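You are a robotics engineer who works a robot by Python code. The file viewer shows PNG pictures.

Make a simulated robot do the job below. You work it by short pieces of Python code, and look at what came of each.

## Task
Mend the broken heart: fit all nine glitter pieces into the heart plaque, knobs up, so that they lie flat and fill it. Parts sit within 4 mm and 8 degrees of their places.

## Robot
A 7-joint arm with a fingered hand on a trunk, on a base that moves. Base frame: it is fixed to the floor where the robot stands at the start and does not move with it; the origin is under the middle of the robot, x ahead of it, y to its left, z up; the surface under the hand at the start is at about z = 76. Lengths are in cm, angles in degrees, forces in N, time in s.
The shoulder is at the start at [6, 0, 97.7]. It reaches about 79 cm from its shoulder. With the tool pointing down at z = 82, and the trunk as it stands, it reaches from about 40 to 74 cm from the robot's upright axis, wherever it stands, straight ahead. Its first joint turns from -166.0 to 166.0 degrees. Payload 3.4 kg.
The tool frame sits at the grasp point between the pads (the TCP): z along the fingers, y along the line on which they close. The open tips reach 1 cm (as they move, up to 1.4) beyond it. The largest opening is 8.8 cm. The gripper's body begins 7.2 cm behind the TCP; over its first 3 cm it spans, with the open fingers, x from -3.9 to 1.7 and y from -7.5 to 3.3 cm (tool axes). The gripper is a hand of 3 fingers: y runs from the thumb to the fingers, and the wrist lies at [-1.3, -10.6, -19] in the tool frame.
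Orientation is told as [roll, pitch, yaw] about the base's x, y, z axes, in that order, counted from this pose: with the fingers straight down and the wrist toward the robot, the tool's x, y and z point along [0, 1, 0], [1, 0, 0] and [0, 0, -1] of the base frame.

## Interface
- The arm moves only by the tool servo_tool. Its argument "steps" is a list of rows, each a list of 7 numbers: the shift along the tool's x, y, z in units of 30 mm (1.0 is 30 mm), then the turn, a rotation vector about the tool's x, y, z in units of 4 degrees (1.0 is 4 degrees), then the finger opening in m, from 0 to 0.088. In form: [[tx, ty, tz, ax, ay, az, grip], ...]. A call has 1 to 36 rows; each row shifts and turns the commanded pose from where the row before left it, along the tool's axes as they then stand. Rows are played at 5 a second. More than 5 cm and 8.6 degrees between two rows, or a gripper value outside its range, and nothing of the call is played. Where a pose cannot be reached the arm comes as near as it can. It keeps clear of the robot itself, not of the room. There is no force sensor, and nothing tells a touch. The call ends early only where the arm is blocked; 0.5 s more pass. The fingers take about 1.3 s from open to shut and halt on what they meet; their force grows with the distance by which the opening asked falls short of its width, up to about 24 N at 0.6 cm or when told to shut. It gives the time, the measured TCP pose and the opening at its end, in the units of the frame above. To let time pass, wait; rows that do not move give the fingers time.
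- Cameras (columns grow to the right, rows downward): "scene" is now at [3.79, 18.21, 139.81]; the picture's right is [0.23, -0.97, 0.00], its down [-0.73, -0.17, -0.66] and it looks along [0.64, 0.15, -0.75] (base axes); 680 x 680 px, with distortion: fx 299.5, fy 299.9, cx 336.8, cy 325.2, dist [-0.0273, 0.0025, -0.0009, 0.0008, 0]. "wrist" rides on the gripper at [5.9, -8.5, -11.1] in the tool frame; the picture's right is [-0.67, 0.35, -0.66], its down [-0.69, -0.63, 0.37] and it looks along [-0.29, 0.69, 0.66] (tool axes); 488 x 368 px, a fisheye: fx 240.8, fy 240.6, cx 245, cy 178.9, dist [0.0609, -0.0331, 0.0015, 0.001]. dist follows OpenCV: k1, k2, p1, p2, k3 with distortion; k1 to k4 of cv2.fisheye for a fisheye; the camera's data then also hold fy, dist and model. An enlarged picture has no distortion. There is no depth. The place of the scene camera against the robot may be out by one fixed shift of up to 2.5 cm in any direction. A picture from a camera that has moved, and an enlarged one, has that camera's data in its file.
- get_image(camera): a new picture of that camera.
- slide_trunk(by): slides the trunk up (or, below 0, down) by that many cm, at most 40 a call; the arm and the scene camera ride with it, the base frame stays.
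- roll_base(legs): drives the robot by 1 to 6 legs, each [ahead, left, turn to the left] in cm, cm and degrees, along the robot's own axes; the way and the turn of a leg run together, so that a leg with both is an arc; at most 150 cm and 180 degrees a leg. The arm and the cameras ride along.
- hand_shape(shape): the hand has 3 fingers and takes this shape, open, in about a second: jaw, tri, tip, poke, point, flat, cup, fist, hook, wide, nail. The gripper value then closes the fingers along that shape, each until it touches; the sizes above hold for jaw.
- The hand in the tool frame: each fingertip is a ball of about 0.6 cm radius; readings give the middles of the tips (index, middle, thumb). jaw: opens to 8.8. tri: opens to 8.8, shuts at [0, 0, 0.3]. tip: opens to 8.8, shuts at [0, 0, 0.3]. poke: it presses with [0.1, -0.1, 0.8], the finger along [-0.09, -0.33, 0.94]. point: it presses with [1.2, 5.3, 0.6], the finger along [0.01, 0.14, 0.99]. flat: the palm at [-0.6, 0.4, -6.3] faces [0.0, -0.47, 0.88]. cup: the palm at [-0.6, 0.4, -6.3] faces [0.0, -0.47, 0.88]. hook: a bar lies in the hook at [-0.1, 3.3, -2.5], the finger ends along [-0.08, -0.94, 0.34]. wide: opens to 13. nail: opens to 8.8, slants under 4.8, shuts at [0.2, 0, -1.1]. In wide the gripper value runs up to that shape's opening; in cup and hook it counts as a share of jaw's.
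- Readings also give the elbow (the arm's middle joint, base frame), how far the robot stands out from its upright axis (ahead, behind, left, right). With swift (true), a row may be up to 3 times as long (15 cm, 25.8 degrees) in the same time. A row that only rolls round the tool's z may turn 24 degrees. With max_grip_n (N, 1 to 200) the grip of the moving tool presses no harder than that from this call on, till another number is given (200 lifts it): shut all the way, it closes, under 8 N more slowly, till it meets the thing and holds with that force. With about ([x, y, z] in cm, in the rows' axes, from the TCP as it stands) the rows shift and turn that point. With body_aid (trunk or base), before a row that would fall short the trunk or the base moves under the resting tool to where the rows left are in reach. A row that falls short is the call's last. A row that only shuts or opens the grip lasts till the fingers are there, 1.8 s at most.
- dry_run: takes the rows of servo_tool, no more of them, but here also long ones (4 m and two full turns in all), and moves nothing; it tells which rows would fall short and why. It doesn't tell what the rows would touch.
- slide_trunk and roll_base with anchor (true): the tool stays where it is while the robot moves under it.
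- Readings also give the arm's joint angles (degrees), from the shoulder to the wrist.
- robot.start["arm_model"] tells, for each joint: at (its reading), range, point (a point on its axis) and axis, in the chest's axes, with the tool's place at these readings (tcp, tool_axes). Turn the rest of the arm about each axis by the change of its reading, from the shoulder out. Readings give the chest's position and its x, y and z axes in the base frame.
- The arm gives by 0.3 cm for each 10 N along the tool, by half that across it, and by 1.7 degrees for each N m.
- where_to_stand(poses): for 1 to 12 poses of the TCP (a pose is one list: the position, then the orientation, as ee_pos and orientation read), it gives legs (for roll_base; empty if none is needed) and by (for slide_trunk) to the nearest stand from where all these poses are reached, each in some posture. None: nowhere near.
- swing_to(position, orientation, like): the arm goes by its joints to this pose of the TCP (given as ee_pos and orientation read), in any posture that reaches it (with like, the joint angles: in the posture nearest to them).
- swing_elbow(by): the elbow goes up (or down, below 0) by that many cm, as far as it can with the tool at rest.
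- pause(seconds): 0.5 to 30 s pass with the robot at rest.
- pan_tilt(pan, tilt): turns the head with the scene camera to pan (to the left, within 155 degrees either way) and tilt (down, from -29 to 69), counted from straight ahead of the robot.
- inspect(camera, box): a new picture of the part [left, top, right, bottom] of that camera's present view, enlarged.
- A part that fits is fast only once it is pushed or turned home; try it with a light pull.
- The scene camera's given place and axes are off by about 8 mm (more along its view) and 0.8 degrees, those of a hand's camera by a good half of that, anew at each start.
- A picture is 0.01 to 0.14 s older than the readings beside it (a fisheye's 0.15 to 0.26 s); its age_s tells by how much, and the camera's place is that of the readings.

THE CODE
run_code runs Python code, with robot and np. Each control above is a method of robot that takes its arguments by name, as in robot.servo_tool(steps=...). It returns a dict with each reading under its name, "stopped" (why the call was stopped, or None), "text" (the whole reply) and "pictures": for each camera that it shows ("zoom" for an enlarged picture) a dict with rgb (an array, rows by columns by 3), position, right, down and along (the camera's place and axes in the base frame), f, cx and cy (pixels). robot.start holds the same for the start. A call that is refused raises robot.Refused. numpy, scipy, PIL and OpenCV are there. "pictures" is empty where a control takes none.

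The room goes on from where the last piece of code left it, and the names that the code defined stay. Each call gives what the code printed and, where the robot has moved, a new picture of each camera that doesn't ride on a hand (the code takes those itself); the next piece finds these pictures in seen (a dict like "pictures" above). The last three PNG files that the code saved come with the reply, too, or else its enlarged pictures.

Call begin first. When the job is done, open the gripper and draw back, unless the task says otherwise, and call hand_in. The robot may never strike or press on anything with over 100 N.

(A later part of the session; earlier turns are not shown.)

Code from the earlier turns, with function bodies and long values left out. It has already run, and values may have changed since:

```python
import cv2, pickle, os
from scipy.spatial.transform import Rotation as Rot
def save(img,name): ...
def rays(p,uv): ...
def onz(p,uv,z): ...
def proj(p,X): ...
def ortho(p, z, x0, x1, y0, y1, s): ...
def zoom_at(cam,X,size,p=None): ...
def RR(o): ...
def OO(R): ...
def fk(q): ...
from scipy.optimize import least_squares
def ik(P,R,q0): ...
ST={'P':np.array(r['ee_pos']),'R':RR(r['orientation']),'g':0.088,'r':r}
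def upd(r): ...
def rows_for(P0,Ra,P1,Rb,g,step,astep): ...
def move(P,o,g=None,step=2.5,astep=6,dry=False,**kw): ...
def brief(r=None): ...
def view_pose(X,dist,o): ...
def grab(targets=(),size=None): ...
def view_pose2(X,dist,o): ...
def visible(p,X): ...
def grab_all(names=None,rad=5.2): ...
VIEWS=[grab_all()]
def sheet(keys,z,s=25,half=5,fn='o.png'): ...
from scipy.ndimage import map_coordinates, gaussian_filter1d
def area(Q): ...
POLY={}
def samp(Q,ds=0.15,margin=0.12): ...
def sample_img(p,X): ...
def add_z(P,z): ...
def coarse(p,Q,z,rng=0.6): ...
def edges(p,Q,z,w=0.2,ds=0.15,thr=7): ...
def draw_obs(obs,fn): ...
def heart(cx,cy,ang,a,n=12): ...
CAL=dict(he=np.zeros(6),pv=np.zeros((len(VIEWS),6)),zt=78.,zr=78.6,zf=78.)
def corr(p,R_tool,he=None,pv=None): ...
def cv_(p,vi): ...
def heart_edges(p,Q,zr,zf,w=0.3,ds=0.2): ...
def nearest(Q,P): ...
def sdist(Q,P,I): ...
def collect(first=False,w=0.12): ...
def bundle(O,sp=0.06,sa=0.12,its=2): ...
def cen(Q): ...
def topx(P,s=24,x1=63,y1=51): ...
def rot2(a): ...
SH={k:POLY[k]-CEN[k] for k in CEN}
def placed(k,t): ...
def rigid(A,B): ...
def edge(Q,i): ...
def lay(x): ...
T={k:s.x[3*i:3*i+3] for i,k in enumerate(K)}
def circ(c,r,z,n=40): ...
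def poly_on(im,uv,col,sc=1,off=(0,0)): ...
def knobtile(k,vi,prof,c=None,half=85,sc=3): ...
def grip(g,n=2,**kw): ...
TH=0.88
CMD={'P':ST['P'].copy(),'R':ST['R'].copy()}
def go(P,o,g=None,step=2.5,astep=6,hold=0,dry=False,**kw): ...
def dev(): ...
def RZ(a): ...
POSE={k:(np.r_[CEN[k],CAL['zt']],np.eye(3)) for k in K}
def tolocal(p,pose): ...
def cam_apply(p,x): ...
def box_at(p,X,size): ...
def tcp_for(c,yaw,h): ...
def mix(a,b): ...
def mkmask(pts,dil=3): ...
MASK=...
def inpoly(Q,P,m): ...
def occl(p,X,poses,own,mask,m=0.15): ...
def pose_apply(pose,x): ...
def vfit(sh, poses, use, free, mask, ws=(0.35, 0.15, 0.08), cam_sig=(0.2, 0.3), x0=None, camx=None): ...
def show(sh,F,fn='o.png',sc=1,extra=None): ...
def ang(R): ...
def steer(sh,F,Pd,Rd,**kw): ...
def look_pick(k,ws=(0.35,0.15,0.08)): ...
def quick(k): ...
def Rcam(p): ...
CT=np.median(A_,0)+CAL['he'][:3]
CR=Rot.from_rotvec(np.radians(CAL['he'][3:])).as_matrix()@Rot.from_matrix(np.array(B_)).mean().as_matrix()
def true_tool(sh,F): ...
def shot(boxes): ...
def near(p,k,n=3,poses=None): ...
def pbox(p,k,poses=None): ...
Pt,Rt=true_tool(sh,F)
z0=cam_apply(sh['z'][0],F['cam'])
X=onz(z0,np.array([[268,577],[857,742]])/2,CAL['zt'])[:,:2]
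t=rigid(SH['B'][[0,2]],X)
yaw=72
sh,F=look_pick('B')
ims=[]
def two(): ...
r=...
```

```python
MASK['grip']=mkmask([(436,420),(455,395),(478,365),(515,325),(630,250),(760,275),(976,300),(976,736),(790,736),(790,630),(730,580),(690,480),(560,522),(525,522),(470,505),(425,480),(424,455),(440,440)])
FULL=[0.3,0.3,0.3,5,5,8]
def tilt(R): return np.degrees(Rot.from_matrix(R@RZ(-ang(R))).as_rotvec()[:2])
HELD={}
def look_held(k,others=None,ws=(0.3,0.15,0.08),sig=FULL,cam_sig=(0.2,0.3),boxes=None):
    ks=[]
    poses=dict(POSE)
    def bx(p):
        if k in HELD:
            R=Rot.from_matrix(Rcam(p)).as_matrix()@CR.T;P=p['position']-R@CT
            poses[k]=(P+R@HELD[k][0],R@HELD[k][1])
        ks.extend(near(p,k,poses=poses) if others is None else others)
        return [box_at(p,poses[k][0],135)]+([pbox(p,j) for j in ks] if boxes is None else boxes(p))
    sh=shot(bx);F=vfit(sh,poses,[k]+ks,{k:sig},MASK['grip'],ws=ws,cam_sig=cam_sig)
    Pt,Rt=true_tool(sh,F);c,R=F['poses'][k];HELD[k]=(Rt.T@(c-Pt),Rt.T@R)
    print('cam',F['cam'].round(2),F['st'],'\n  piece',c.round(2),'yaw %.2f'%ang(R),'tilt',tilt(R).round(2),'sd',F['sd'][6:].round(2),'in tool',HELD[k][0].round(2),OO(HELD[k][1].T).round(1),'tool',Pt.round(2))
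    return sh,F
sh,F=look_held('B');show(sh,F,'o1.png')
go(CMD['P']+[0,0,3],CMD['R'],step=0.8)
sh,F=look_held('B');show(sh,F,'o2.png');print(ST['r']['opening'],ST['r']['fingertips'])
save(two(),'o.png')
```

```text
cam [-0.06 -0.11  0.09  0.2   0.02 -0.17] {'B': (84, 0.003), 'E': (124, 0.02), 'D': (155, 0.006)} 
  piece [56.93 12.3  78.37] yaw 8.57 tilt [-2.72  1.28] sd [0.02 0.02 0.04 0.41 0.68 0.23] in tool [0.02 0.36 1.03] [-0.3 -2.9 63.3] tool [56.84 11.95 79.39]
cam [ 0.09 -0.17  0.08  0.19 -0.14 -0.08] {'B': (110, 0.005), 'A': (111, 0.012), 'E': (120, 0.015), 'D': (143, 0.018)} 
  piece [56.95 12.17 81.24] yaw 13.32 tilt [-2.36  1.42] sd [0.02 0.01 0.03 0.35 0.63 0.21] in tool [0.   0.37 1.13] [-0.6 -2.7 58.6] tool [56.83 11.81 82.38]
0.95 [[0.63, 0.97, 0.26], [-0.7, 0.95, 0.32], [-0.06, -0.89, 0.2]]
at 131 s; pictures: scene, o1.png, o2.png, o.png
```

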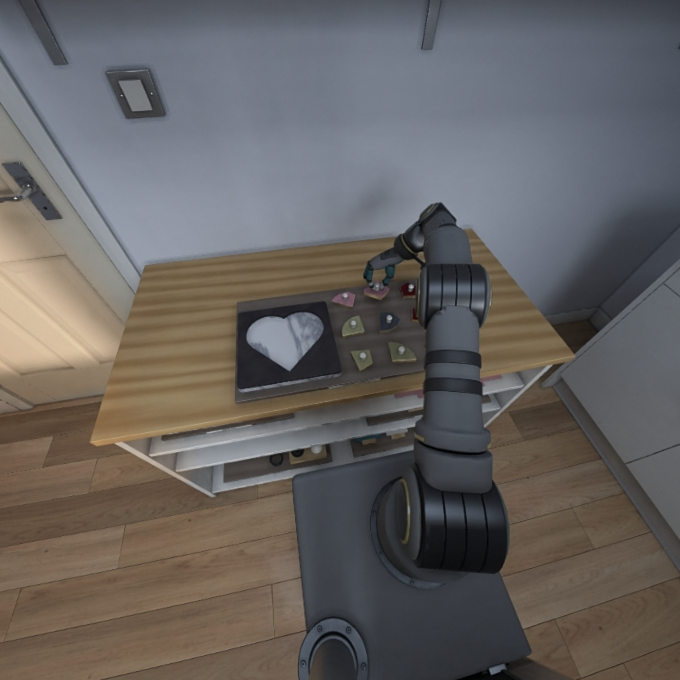

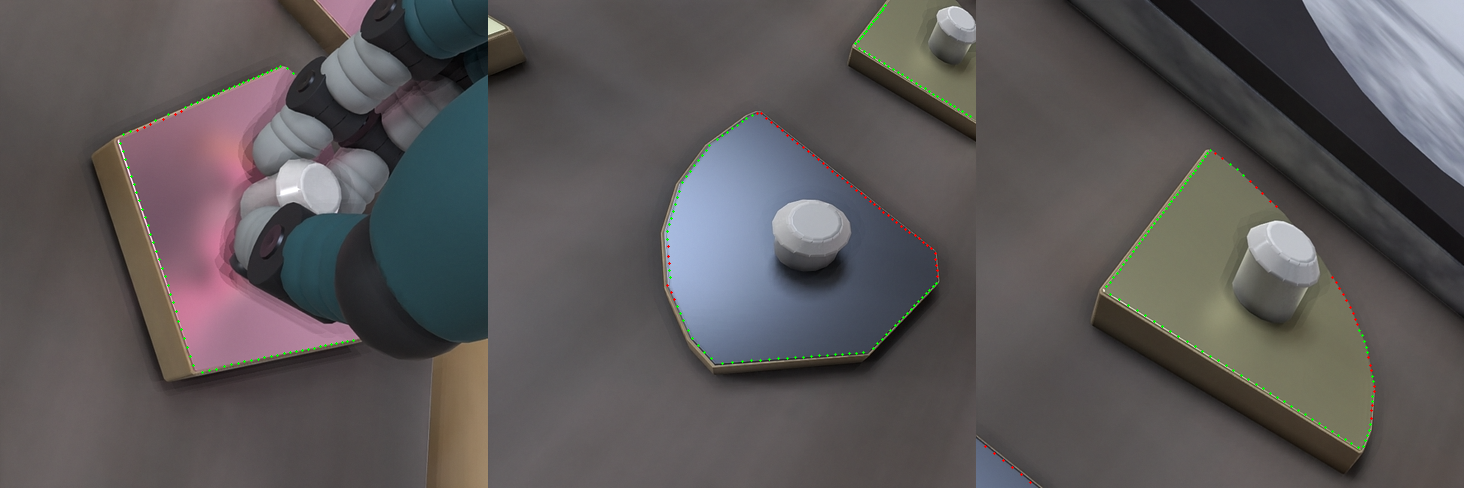

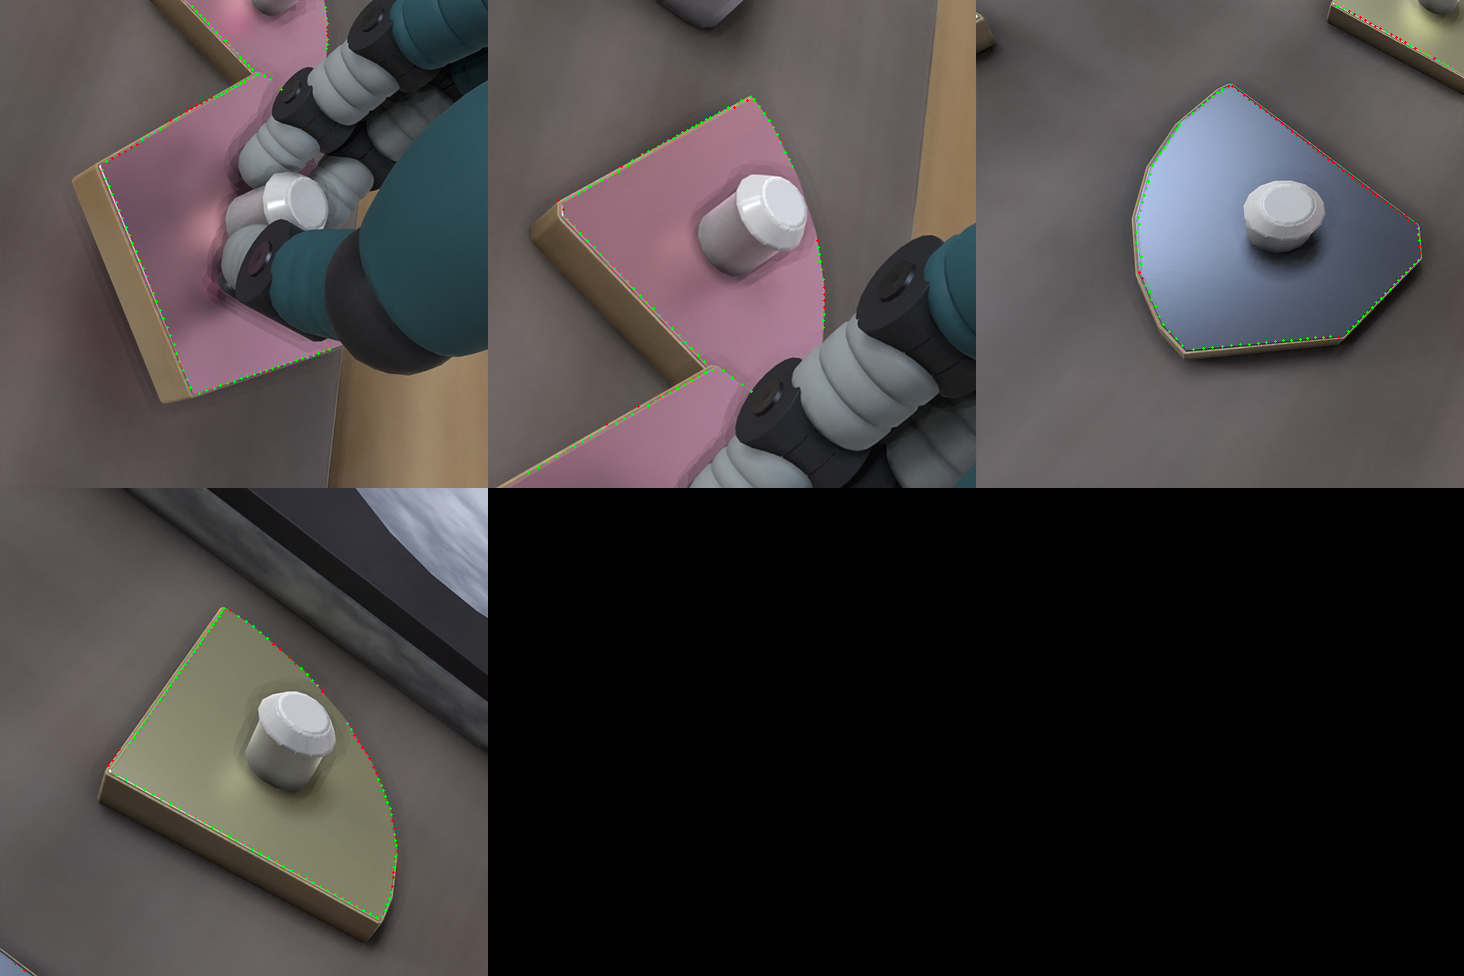

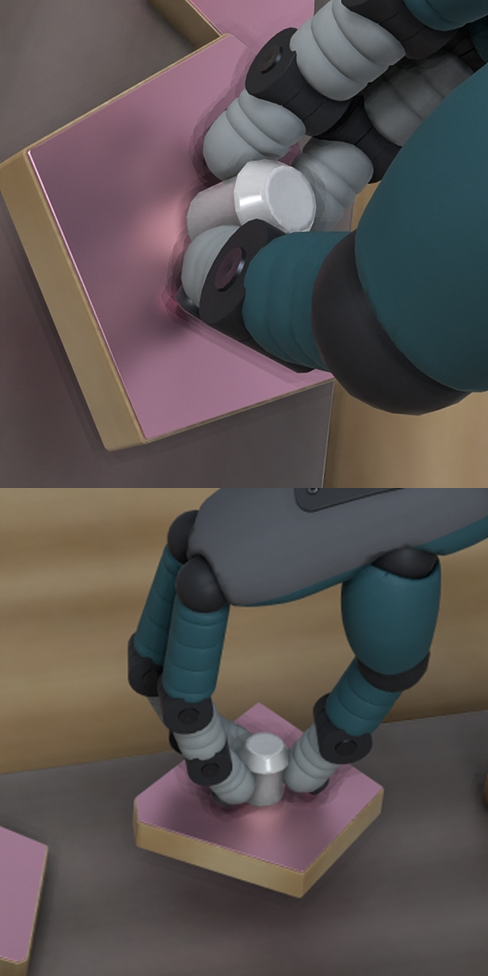

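```python
for i in range(2):
    robot.pause(seconds=1.5);sh,F=look_held('B')
go(CMD['P']+[0,0,1],CMD['R'],step=0.8);sh,F=look_held('B')
go(CMD['P']+[0,0,-1],RZ(-10)@CMD['R'],step=0.8);sh,F=look_held('B')
print(ST['r']['opening'],ST['r']['fingertips'])
save(two(),'o.png')
```

```text
cam [ 0.08 -0.17  0.07  0.21 -0.17 -0.08] {'B': (111, 0.004), 'A': (111, 0.013), 'E': (120, 0.017), 'D': (144, 0.013)} 
  piece [56.95 12.17 81.25] yaw 11.43 tilt [-3.26  1.97] sd [0.01 0.01 0.03 0.33 0.62 0.18] in tool [-0.    0.38  1.11] [-0.9 -3.7 60.5] tool [56.83 11.81 82.36]
cam [ 0.08 -0.17  0.08  0.2  -0.18 -0.08] {'B': (111, 0.005), 'A': (110, 0.013), 'E': (120, 0.016), 'D': (144, 0.015)} 
  piece [56.91 12.16 81.26] yaw 12.90 tilt [-2.03  1.44] sd [0.01 0.01 0.03 0.34 0.65 0.2 ] in tool [0.03 0.35 1.11] [-0.8 -2.4 59. ] tool [56.83 11.81 82.37]
cam [-0.08 -0.12 -0.05  0.14  0.19 -0.07] {'B': (112, 0.006), 'A': (123, 0.01), 'E': (118, 0.013), 'D': (144, 0.024)} 
  piece [56.86 12.19 82.39] yaw 13.83 tilt [-4.22  1.44] sd [0.02 0.01 0.03 0.32 0.65 0.22] in tool [0.01 0.32 1.11] [ 0.1 -4.3 58.1] tool [56.77 11.88 83.5 ]
cam [-0.12 -0.08 -0.02  0.06  0.13 -0.03] {'B': (100, 0.004), 'A': (144, 0.021), 'E': (118, 0.019), 'D': (145, 0.021)} 
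  piece [56.98 12.19 81.31] yaw 6.03 tilt [-1.64 -0.43] sd [0.02 0.01 0.03 0.44 0.69 0.22] in tool [-0.02  0.31  1.12] [ 1.3 -0.6 55.7] tool [56.83 11.93 82.44]
0.77 [[0.63, 1.05, 0.3], [-0.7, 1.04, 0.35], [0.09, -1.0, 0.27]]
at 138 s; pictures: scene, o.png
```

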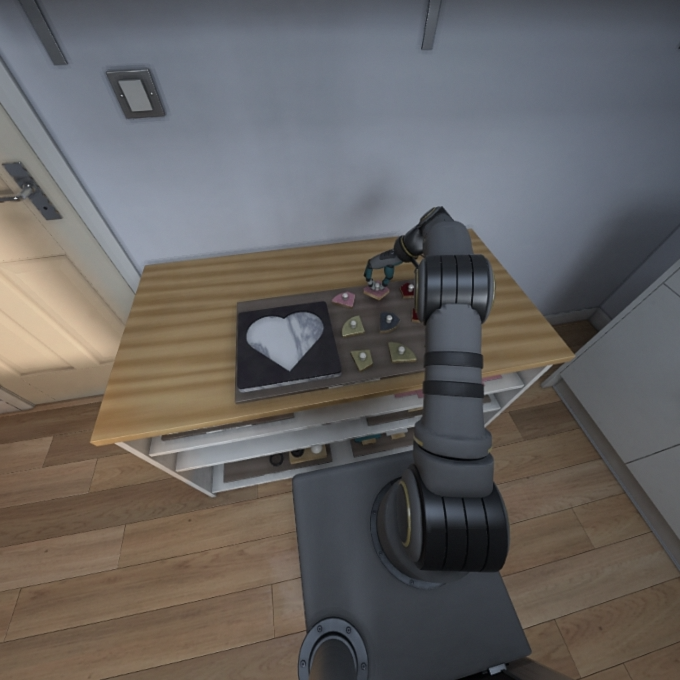

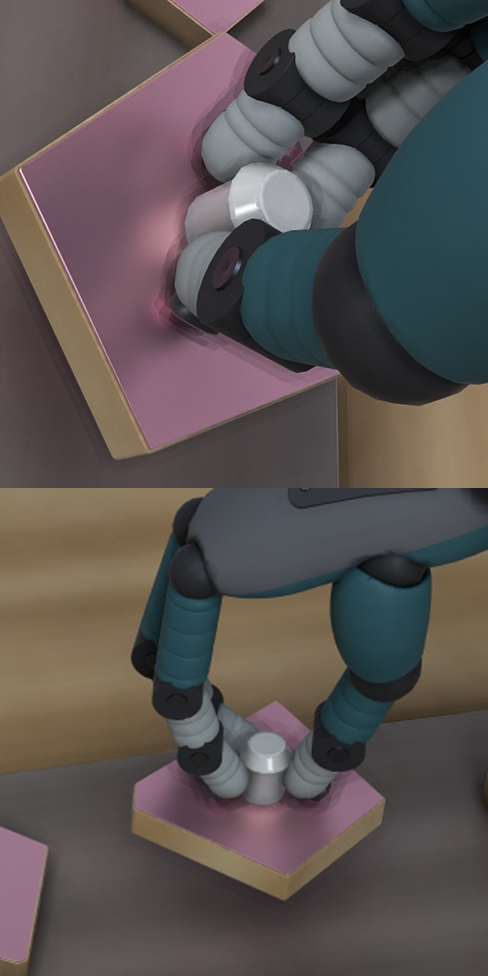

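```python
go(CMD['P']+[0,0,-2.3],CMD['R'],step=0.8)
sh,F=look_held('B')
r=grip(0.004,n=2,max_grip_n=10);print(r['opening'],r['fingertips'])
for i in range(4):
    sh,F=look_held('B');print(ST['r']['opening'],ST['r']['fingertips'])
    robot.pause(seconds=0.7)
save(two(),'o.png')
```

```text
cam [ 0.04 -0.02 -0.04 -0.04  0.09 -0.02] {'B': (93, 0.005), 'A': (126, 0.027), 'E': (121, 0.014), 'D': (145, 0.021)} 
  piece [56.9  12.27 78.99] yaw 6.96 tilt [-3.87  3.87] sd [0.02 0.01 0.03 0.34 0.56 0.21] in tool [0.06 0.3  1.08] [-1.5 -4.5 54.7] tool [56.82 11.99 80.08]
0.69 [[0.75, 1.1, 0.27], [-0.75, 0.91, 0.3], [0.03, -0.75, 0.21]]
cam [ 0.05 -0.03 -0.06 -0.    0.1   0.01] {'B': (89, 0.008), 'A': (129, 0.024), 'E': (121, 0.015), 'D': (145, 0.025)} 
  piece [56.92 12.31 79.08] yaw 1.51 tilt [-5.16  2.98] sd [0.02 0.01 0.04 0.4  0.58 0.2 ] in tool [0.06 0.33 0.98] [-0.1 -5.3 60.2] tool [56.82 12.   80.07]
0.71 [[0.75, 1.1, 0.27], [-0.75, 0.91, 0.3], [0.03, -0.75, 0.21]]
cam [ 0.05 -0.02 -0.05 -0.03  0.11  0.01] {'B': (89, 0.008), 'A': (131, 0.021), 'E': (121, 0.013), 'D': (145, 0.027)} 
  piece [56.92 12.32 79.09] yaw 1.57 tilt [-5.39  2.79] sd [0.02 0.01 0.04 0.43 0.58 0.21] in tool [0.06 0.34 0.98] [ 0.2 -5.3 60.1] tool [56.82 12.   80.07]
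0.68 [[0.75, 1.1, 0.27], [-0.75, 0.91, 0.3], [0.0, -0.74, 0.18]]
cam [ 0.05 -0.02 -0.05 -0.03  0.09  0.  ] {'B': (90, 0.009), 'A': (131, 0.02), 'E': (121, 0.016), 'D': (145, 0.026)} 
  piece [56.94 12.32 79.07] yaw 2.61 tilt [-6.06  2.77] sd [0.02 0.01 0.04 0.42 0.57 0.21] in tool [0.04 0.35 1.  ] [ 0.5 -5.9 59. ] tool [56.82 12.   80.07]
0.68 [[0.75, 1.1, 0.27], [-0.75, 0.91, 0.3], [0.0, -0.74, 0.18]]
cam [ 0.05 -0.02 -0.05 -0.04  0.1   0.01] {'B': (90, 0.008), 'A': (131, 0.021), 'E': (121, 0.014), 'D': (145, 0.026)} 
  piece [56.92 12.32 79.06] yaw 2.67 tilt [-5.82  3.32] sd [0.02 0.01 0.04 0.39 0.53 0.2 ] in tool [0.06 0.34 1.  ] [-0.1 -6.  59. ] tool [56.82 12.   80.07]
0.7 [[0.75, 1.1, 0.27], [-0.75, 0.91, 0.3], [0.0, -0.74, 0.18]]
at 145 s; pictures: scene, o.png
```

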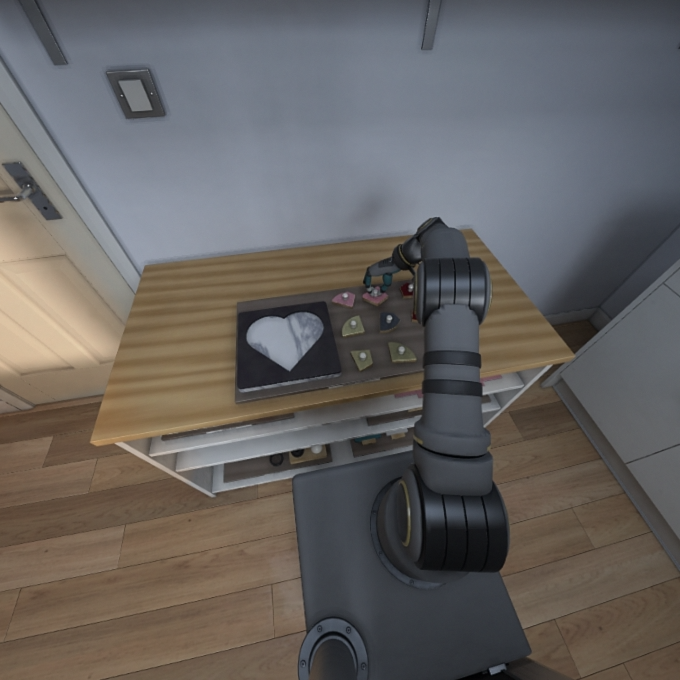

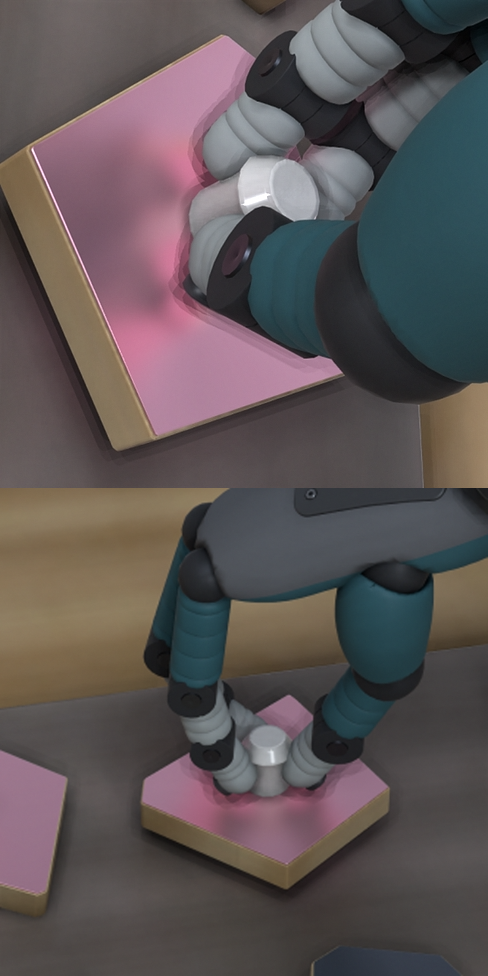

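```python
ZP=CAL['zf']+TH
def goal(k,dz=0,dxy=(0,0),da=0): return np.array([T[k][0]+dxy[0],T[k][1]+dxy[1],ZP+dz]),RZ(T[k][2]+da)
def tool_for(k,pose):
    R=pose[1]@HELD[k][1].T;return pose[0]-R@HELD[k][0],R
def heart_boxes(p,n=5,size=125):
    X=add_z(samp(POLY['L'],0.5,0)[0],CAL['zr']);uv=proj(p,X)
    ok=(uv[:,0]>35)&(uv[:,0]<450)&(uv[:,1]>12)&(uv[:,1]<356)&(np.hypot(uv[:,0]-245,uv[:,1]-179)<225)
    uv=uv[ok];uv=uv[MASK['grip'][(uv[:,1]*2).astype(int),(uv[:,0]*2).astype(int)]==0];B=[]
    while len(uv)>3 and len(B)<n:
        cnt=(np.abs(uv[:,None]-uv[None]).max(-1)<size*0.42).sum(1);c=uv[cnt.argmax()]
        l=int(min(max(c[0]-size/2,0),488-size));t=int(min(max(c[1]-size/2,0),368-size));B.append([l,t,l+size,t+size])
        uv=uv[np.abs(uv-c).max(-1)>=size*0.42]
    return B
PLACED=[]
def look_place(k,**kw):
    sh,F=look_held(k,others=['L']+PLACED,boxes=heart_boxes,**kw)
    c,R=F['poses'][k];g=goal(k);print('  ERR',(c-g[0]).round(2),'yaw %.2f'%((ang(R)-T[k][2]+180)%360-180))
    return sh,F
go(CMD['P']+[0,0,4.5],CMD['R'],step=1)
Pd,Rd=tool_for('B',goal('B',4));print(Pd,OO(Rd));print(go(Pd,Rd,dry=True,step=1.5,astep=4))
go(Pd,Rd,step=1.5,astep=4)
sh,F=look_place('B',ws=(0.5,0.3,0.15,0.08));show(sh,F)
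```

```text
[45.11370004 33.19502646 84.57838548] [-0.06073545 -5.9711564  -0.6762266 ]
every row is in reach
fingertips at the last pose, as now bent (base frame): [[46.2, 33.9, 84.4], [46.1, 32.4, 84.4], [44.4, 33.2, 84.4]]
cam [ 0.1  -0.19  0.17  0.06  0.01 -0.02] {'B': (149, 0.003), 'L': (128, 0.012)} 
  piece [45.73 33.3  83.61] yaw -61.47 tilt [-0.54 -0.61] sd [0.03 0.02 0.05 0.51 0.28 0.24] in tool [0.13 0.39 1.02] [ 0.5 -5.2 61. ] tool [45.23 33.17 84.58]
  ERR [0.17 0.05 3.99] yaw -1.83
at 151 s; pictures: scene, o.png
```

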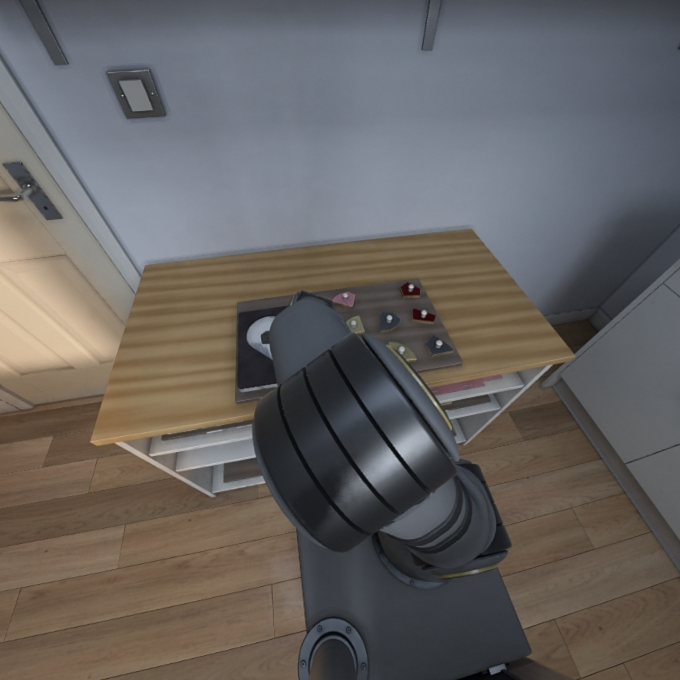

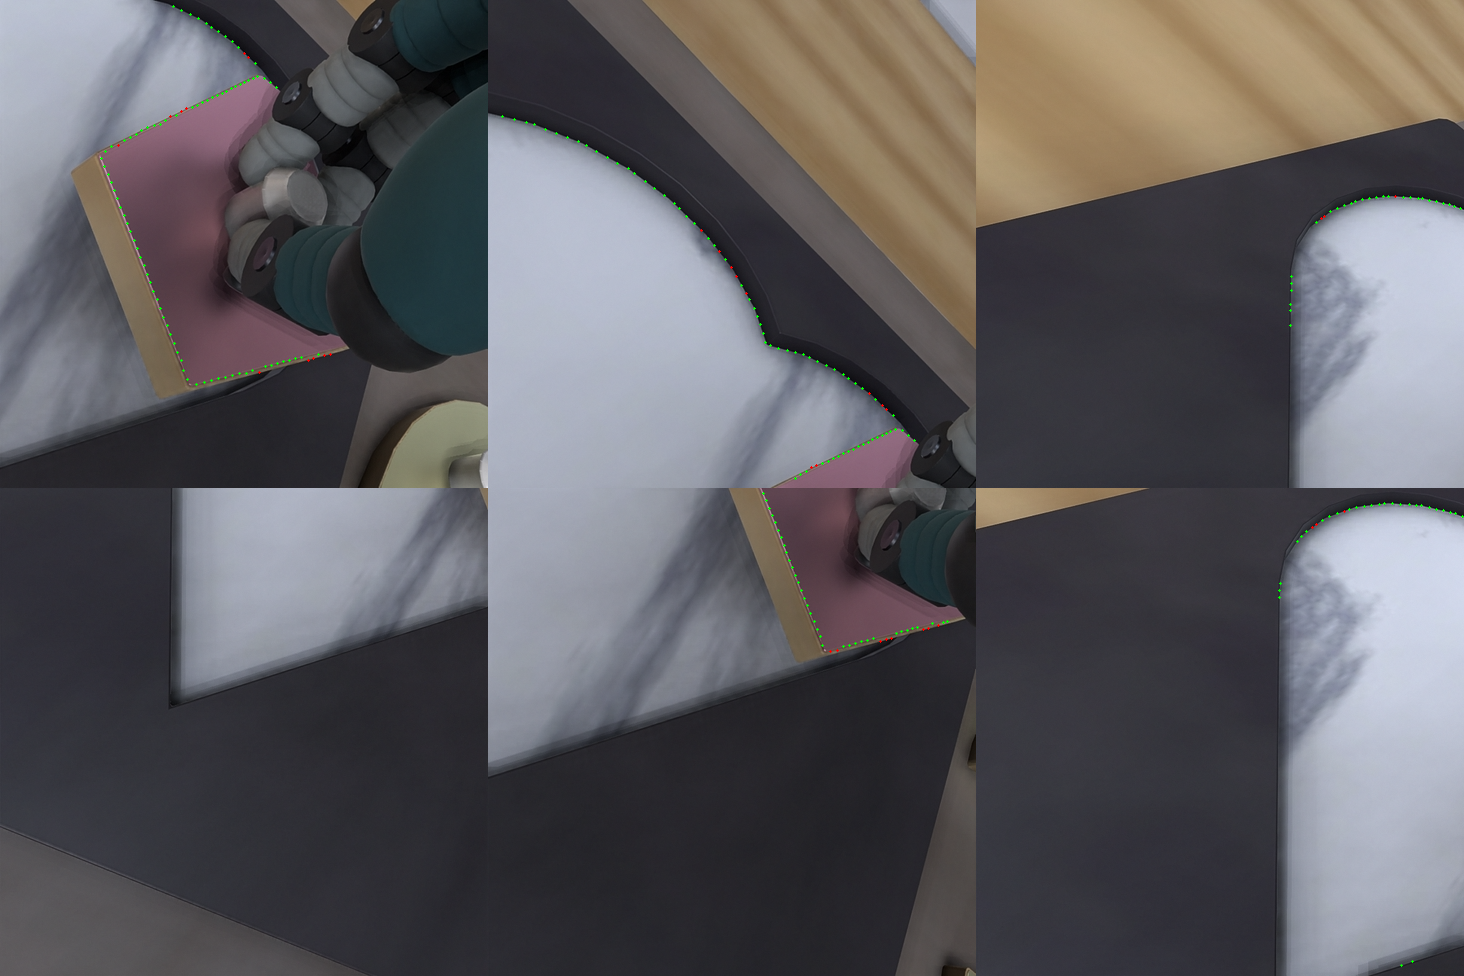

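```python
ims=[]
for zi in (3,4):
    z0=cam_apply(sh['z'][zi],F['cam'])
    im=cv2.resize(z0['rgb'],None,fx=2,fy=2,interpolation=cv2.INTER_CUBIC);im=(np.clip(im/150.,0,1)**0.7*255).astype(np.uint8)
    Pq=samp(POLY['L'],0.5,0)[0]
    for zz,col in ((CAL['zr'],(0,255,0)),(CAL['zf'],(255,0,0))):
        for u,v in proj(z0,add_z(Pq,zz)):
            if 0<u<488 and 0<v<488: cv2.circle(im,(int(2*u+1),int(2*v+1)),1,col,-1)
    ims.append(im)
save(np.hstack(ims),'o.png')
```

```text
at 151 s; pictures: o.png
```

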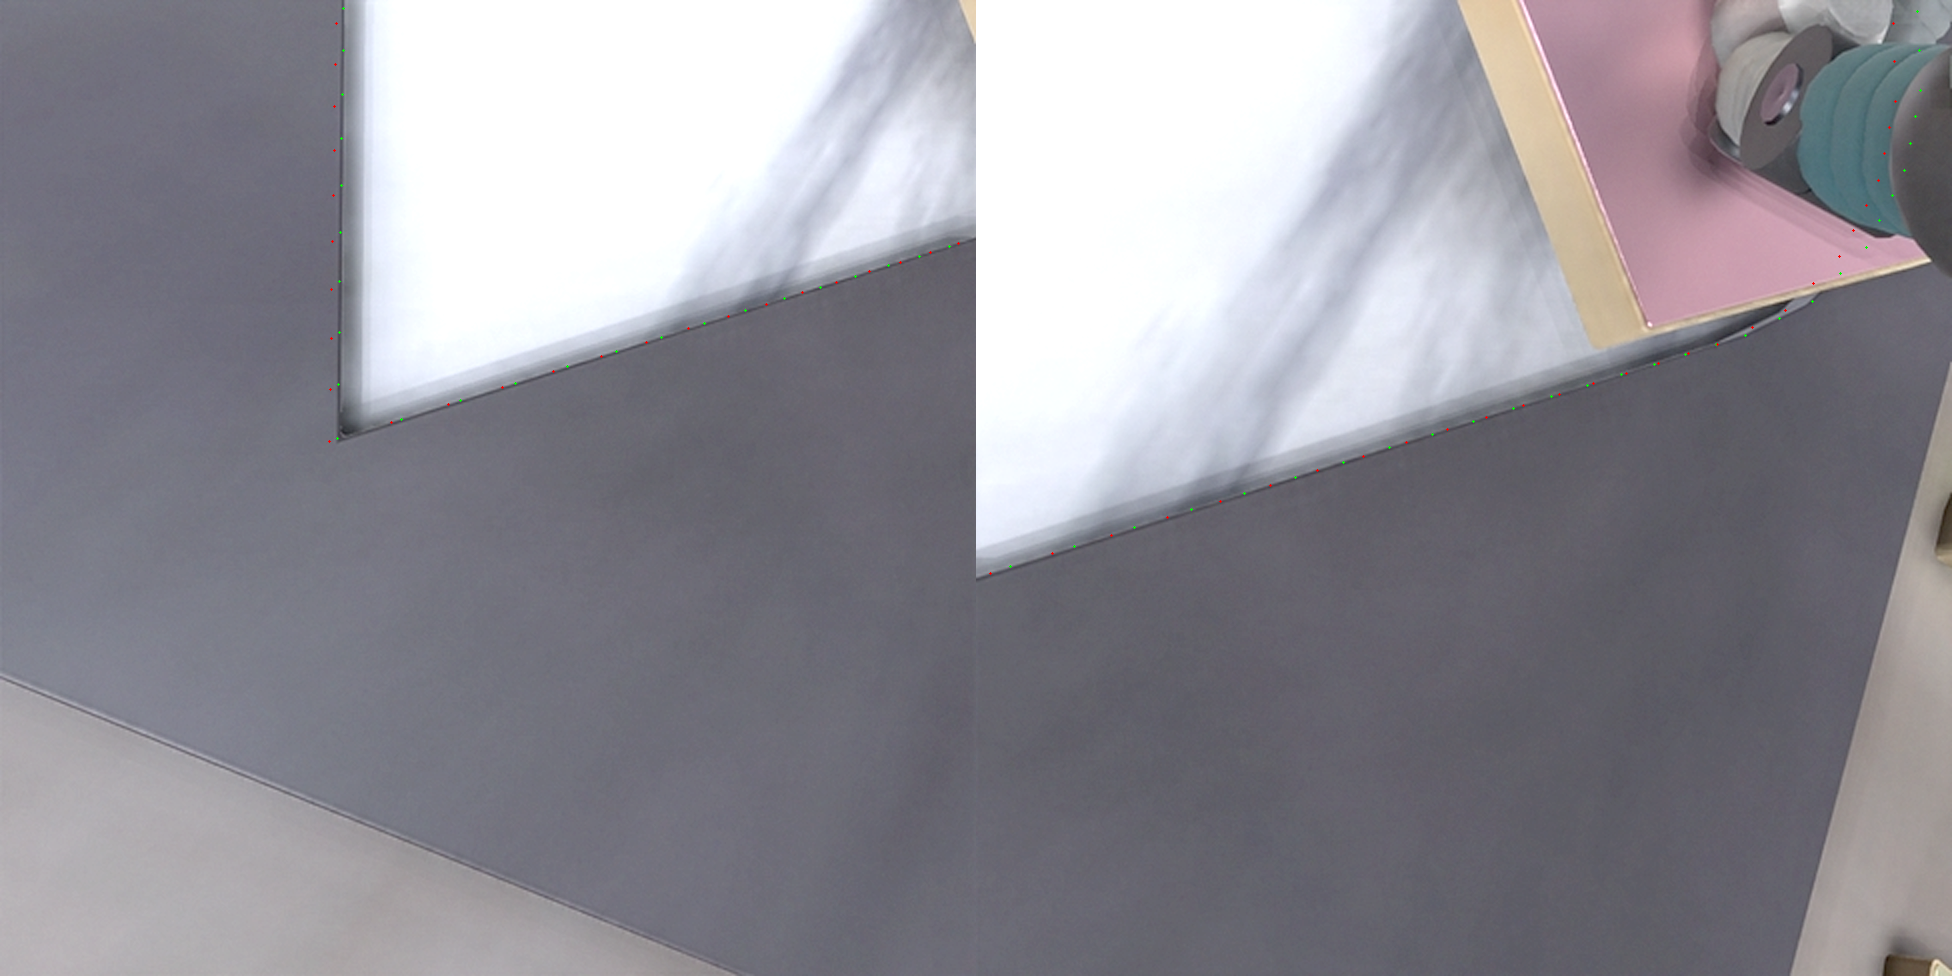

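```python
def heart_edges(p,Q,zr,zf,w=0.3,ds=0.2):
    P,N,I=samp(Q,ds,0.1);cam=p['position']
    vis=np.einsum('ij,ij->i',cam[:2]-P,-N)>0
    z=np.where(vis,zf,zr);s=np.arange(-w-0.06,w+0.061,0.008);Tn=np.c_[-N[:,1],N[:,0]];c=0;ok=True
    for dt in(-0.06,0,0.06):
        c_,o_=sample_img(p,add_z(P[:,None]+dt*Tn[:,None]+s[None,:,None]*N[:,None],z[:,None]*np.ones(len(s))));c=c+c_/3;ok=ok&o_
    y=np.log(c.mean(-1)+5);g=-gaussian_filter1d(y,1.2,axis=1,order=1)
    out=[];fl=[]
    for i in range(len(P)):
        if not ok[i].all():continue
        j=np.argmax(g[i,6:-6])+6
        if y[i,j-5]-y[i,j+3]<0.2 or c[i,j+3:].mean()>85 or np.ptp(c[i,-3])>22 or c[i,j-5,0]>c[i,j-5,2]+6:continue
        d=0.5*(g[i,j-1]-g[i,j+1])/(g[i,j-1]-2*g[i,j]+g[i,j+1]-1e-9)
        out.append([*(P[i]+(s[j]+np.clip(d,-1,1)*0.008)*N[i]),z[i]]);fl.append(vis[i])
    return np.array(out).reshape(-1,3),np.array(fl,bool)
def outer_edges(p,Q,z,w=0.3,ds=0.4):
    P,N,I=samp(Q,ds,1.3);cam=p['position']
    keep=np.einsum('ij,ij->i',cam[:2]-P,-N)>0.25*(cam[2]-z);P=P[keep];N=N[keep]
    if len(P)==0:return np.zeros((0,3))
    s=np.arange(-w-0.06,w+0.061,0.008)
    c,ok=sample_img(p,add_z(P[:,None]+s[None,:,None]*N[:,None],z));y=np.log(c.mean(-1)+5);g=gaussian_filter1d(y,2,axis=1,order=1);out=[]
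    for i in range(len(P)):
        if not ok[i].all():continue
        j=np.argmax(g[i,6:-6])+6
        if y[i,j+2:].mean()-y[i,:j-2].mean()<0.15 or c[i,:j-3].mean()>90 or c[i,2,0]>c[i,2,2]+3:continue
        d=0.5*(g[i,j-1]-g[i,j+1])/(g[i,j-1]-2*g[i,j]+g[i,j+1]-1e-9)
        out.append([*(P[i]+(s[j]+np.clip(d,-1,1)*0.008)*N[i]),z])
    return np.array(out).reshape(-1,3)
Q0=np.array([[34.6,26.7],[57.1,26.7],[57.1,49.6],[34.6,49.6]])
srcs=[cv_(z_,vi) for vi,v in enumerate(VIEWS) for k,z_ in v['z'].items() if k[0]=='L' and 5<=vi<=8]+[cam_apply(z_,F['cam']) for z_ in sh['z']]
X=[outer_edges(p,Q0,CAL['zr'],w=0.9) for p in srcs];src=np.concatenate([[i]*len(x) for i,x in enumerate(X)]);X=np.concatenate(X)
I=nearest(Q0,X[:,:2])[0];lines=[]
for i in range(4):
    Pn=X[I==i];a=1 if i%2==0 else 0
    if len(Pn)<5: print(i,'few');lines.append(None);continue
    s=least_squares(lambda c:c[0]+c[1]*(Pn[:,1-a]-(45 if a else 38))-Pn[:,a],[np.median(Pn[:,a]),0],loss='cauchy',f_scale=0.02)
    print(i,len(Pn),s.x,np.median(abs(s.fun)),np.unique(src[I==i]),np.ptp(Pn[:,1-a]));lines.append(s.x)
```

```text
0 74 [ 2.60530288e+01 -5.73872710e-03] 0.013238775772535405 [ 8. 10. 13. 15. 22. 26.] 15.83877551020408
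1 233 [5.71205651e+01 1.63893866e-03] 0.007550174530415177 [ 0.  1.  2.  6.  7.  8. 12. 13. 17. 18. 19. 22. 23.] 20.299999999999997
2 104 [ 4.89211667e+01 -1.44455657e-03] 0.010423821922376675 [ 1.  3.  7.  9. 18. 20. 24.] 12.995918367346938
3 24 [3.52523092e+01 1.31807103e-03] 0.006693124214727675 [11. 16.] 5.277999999999999
at 151 s; pictures: none, as the robot has not moved
```

```python
OUT=np.array([[x+0.0015*(y-38),y-0.0015*(x-45)] for x,y in [(35.252,26.04),(57.12,26.04),(57.12,48.921),(35.252,48.921)]])
def vfit(sh,poses,use,free,mask,ws=(0.35,0.15,0.08),cam_sig=(0.2,0.3),x0=None):
    fk_=list(free);x=np.zeros(6+6*len(fk_)) if x0 is None else x0.copy()
    sig=np.r_[[cam_sig[0]]*3,[cam_sig[1]]*3,*[free[k] for k in fk_]]
    STQ={'L':POLY['L'],'O':OUT}
    def cur(x): return {k:(pose_apply(v,x[6+6*fk_.index(k):12+6*fk_.index(k)]) if k in free else v) for k,v in poses.items()}
    for w in ws:
        ps=cur(x);obs=[];pf=cam_apply(sh['p'],x[:6])
        for zi,z0 in enumerate(sh['z']):
            z=cam_apply(z0,x[:6])
            for k in use:
                if k in STQ:
                    X=heart_edges(z,POLY['L'],CAL['zr'],CAL['zf'],w=w,ds=0.25)[0] if k=='L' else outer_edges(z,OUT,CAL['zr'],w=w)
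                    if len(X)==0:continue
                    ok=~occl(pf,X,ps,None,mask,0.15+w)
                    if k=='L':
                        for kk,(c,R) in ps.items():
                            if c[2]<CAL['zf']+TH+0.9 and c[1]>27: ok&=~inpoly(SH[kk]@R[:2,:2].T+c[:2],X[:,:2],0.6)
                    X=X[ok];Q=STQ[k];Pl=X[:,:2];zz=X[:,2]
                else:
                    c,R=ps[k];u,v=proj(z,c)[0]
                    if not(-250<u<740 and -250<v<740):continue
                    E,_=edges(tolocal(z,ps[k]),SH[k],0,w=w,ds=0.15)
                    if len(E)==0:continue
                    X=add_z(E,0)@R.T+c;ok=~occl(pf,X,ps,k,mask,0.12);X=X[ok];Pl=E[ok];Q=SH[k];zz=np.zeros(len(X))
                if len(X)<2:continue
                uv=proj(z,X);obs.append(dict(k=k,zi=zi,uv=uv,ray=rays(z0,uv),I=nearest(Q,Pl)[0],zz=zz))
        def res(x):
            ps=cur(x);dR=Rot.from_rotvec(np.radians(x[3:6])).as_matrix();pos=sh['p']['position']+x[:3];out=[]
            for o in obs:
                d=o['ray']@dR.T;cl=pos
                if o['k'] in STQ:Q=STQ[o['k']]
                else:c,R=ps[o['k']];d=d@R;cl=R.T@(pos-c);Q=SH[o['k']]
                out.append(sdist(Q,cl[:2]+d[:,:2]*((o['zz']-cl[2])/d[:,2])[:,None],o['I']))
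            return out
        sc=max(0.015,w/6)
        def f(x):
            r=np.concatenate(res(x))/sc;r=np.sign(r)*np.sqrt(np.log1p(r*r))
            return np.r_[r*0.5,x/sig]
        s=least_squares(f,x);x=s.x
    rs=res(x);cov=np.linalg.inv(s.jac.T@s.jac)
    for o,r_ in zip(obs,rs):o['r']=r_
    st={k:(sum(len(o['r']) for o in obs if o['k']==k),round(float(np.median(abs(np.concatenate([o['r'] for o in obs if o['k']==k])))),3)) for k in use if any(o['k']==k for o in obs)}
    return dict(x=x,cam=x[:6],poses=cur(x),obs=obs,st=st,sd=np.sqrt(np.diag(cov)))
def heart_boxes(p,n=5,size=130):
    X=add_z(np.vstack([samp(POLY['L'],0.5,0)[0],samp(OUT,1.0,1.3)[0]]),CAL['zr']);uv=proj(p,X)
    ok=(uv[:,0]>35)&(uv[:,0]<450)&(uv[:,1]>12)&(uv[:,1]<356)&(np.hypot(uv[:,0]-245,uv[:,1]-179)<205)
    uv=uv[ok];uv=uv[MASK['grip'][(uv[:,1]*2).astype(int),(uv[:,0]*2).astype(int)]==0];B=[]
    while len(uv)>3 and len(B)<n:
        cnt=(np.abs(uv[:,None]-uv[None]).max(-1)<size*0.42).sum(1);c=uv[cnt.argmax()]
        l=int(min(max(c[0]-size/2,0),488-size));t=int(min(max(c[1]-size/2,0),368-size));B.append([l,t,l+size,t+size])
        uv=uv[np.abs(uv-c).max(-1)>=size*0.42]
    return B
def look_place(k,**kw):
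    sh,F=look_held(k,others=['L','O']+PLACED,boxes=heart_boxes,**kw)
    c,R=F['poses'][k];g=goal(k);print('  ERR',(c-g[0]).round(2),'yaw %.2f'%((ang(R)-T[k][2]+180)%360-180))
    return sh,F
def aim(k,sh,F,dz,dxy=(0,0),da=0,**kw):
    Pd,Rd=tool_for(k,goal(k,dz,dxy,da));kw.setdefault('step',0.6);kw.setdefault('astep',2);return steer(sh,F,Pd,Rd,**kw)
off=np.array([0.18,0.18])
aim('B',sh,F,1.0,off);sh,F=look_place('B')
aim('B',sh,F,0.85,off);sh,F=look_place('B');show(sh,F)
```

```text
cam [ 0.07  0.    0.04 -0.04  0.26  0.02] {'B': (127, 0.002), 'L': (287, 0.008), 'O': (103, 0.005)} 
  piece [45.93 33.42 80.64] yaw -61.55 tilt [ 0.27 -0.  ] sd [0.02 0.01 0.03 0.52 0.28 0.21] in tool [0.14 0.44 1.04] [ 0.3 -5.5 62.4] tool [45.39 33.26 81.63]
  ERR [0.37 0.17 1.02] yaw -1.91
cam [-0.02 -0.16  0.09  0.09  0.13  0.07] {'B': (128, 0.002), 'L': (245, 0.011), 'O': (137, 0.004)} 
  piece [45.68 33.48 80.49] yaw -59.59 tilt [-0.02  0.41] sd [0.02 0.01 0.03 0.5  0.25 0.2 ] in tool [0.14 0.44 1.03] [ 0.5 -5.7 62.5] tool [45.16 33.3  81.48]
  ERR [0.12 0.23 0.88] yaw 0.05
at 154 s; pictures: scene, o.png
```

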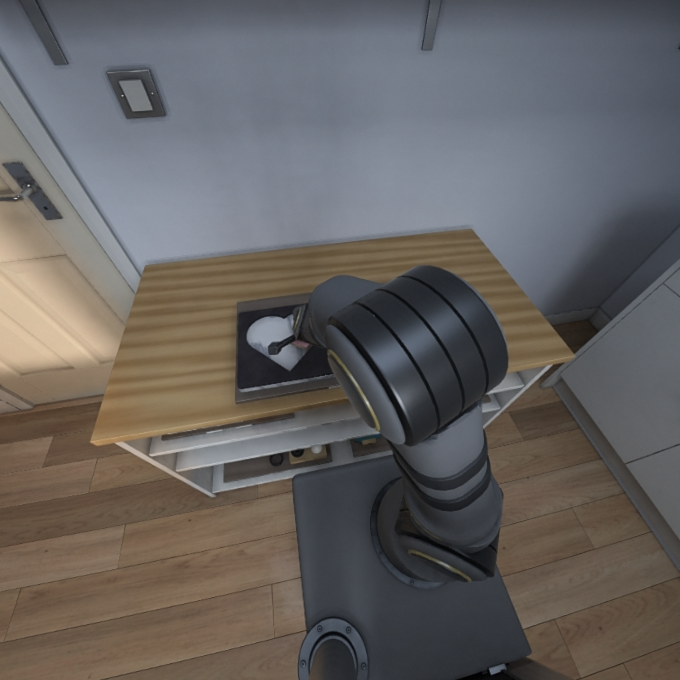

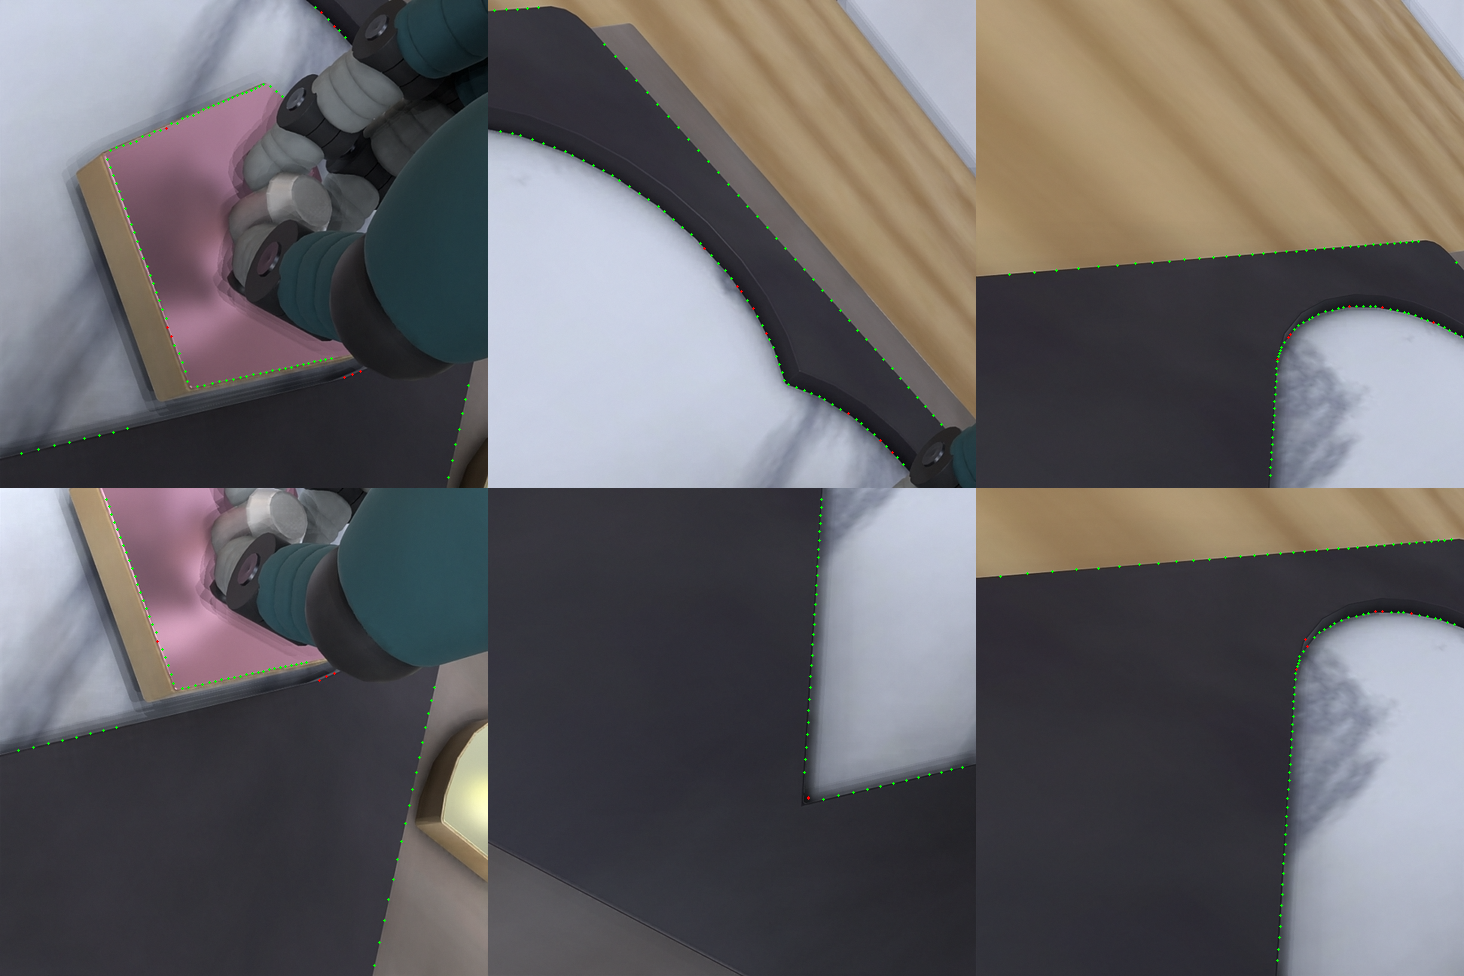

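```python
aim('B',sh,F,0.15,off*0.8,step=0.35);sh,F=look_place('B')
aim('B',sh,F,0.08,(0,0),step=0.35);sh,F=look_place('B')
print(ST['r']['opening'],ST['r']['fingertips'])
save(cv2.resize(sh['z'][0]['rgb'],None,fx=2,fy=2),'o.png')
```

```text
cam [ 0.1  -0.04  0.12  0.04  0.18  0.03] {'B': (132, 0.005), 'L': (220, 0.009), 'O': (97, 0.004)} 
  piece [45.72 33.4  79.78] yaw -59.70 tilt [ 0.62 -0.27] sd [0.02 0.01 0.03 0.53 0.28 0.22] in tool [0.14 0.45 1.07] [-0.3 -5.5 62.6] tool [45.17 33.22 80.8 ]
  ERR [0.15 0.15 0.17] yaw -0.06
cam [ 0.04 -0.15  0.15 -0.06  0.18 -0.01] {'B': (137, 0.004), 'L': (221, 0.009), 'O': (93, 0.006)} 
  piece [45.53 33.28 79.68] yaw -59.58 tilt [1.28 1.38] sd [0.02 0.01 0.03 0.47 0.31 0.21] in tool [0.16 0.43 1.13] [-1.6 -7.  62.6] tool [45.   33.1  80.76]
  ERR [-0.03  0.03  0.06] yaw 0.06
0.86 [[0.74, 1.09, 0.32], [-0.7, 0.76, 0.16], [-0.04, -0.65, 0.15]]
at 157 s; pictures: scene, o.png
```

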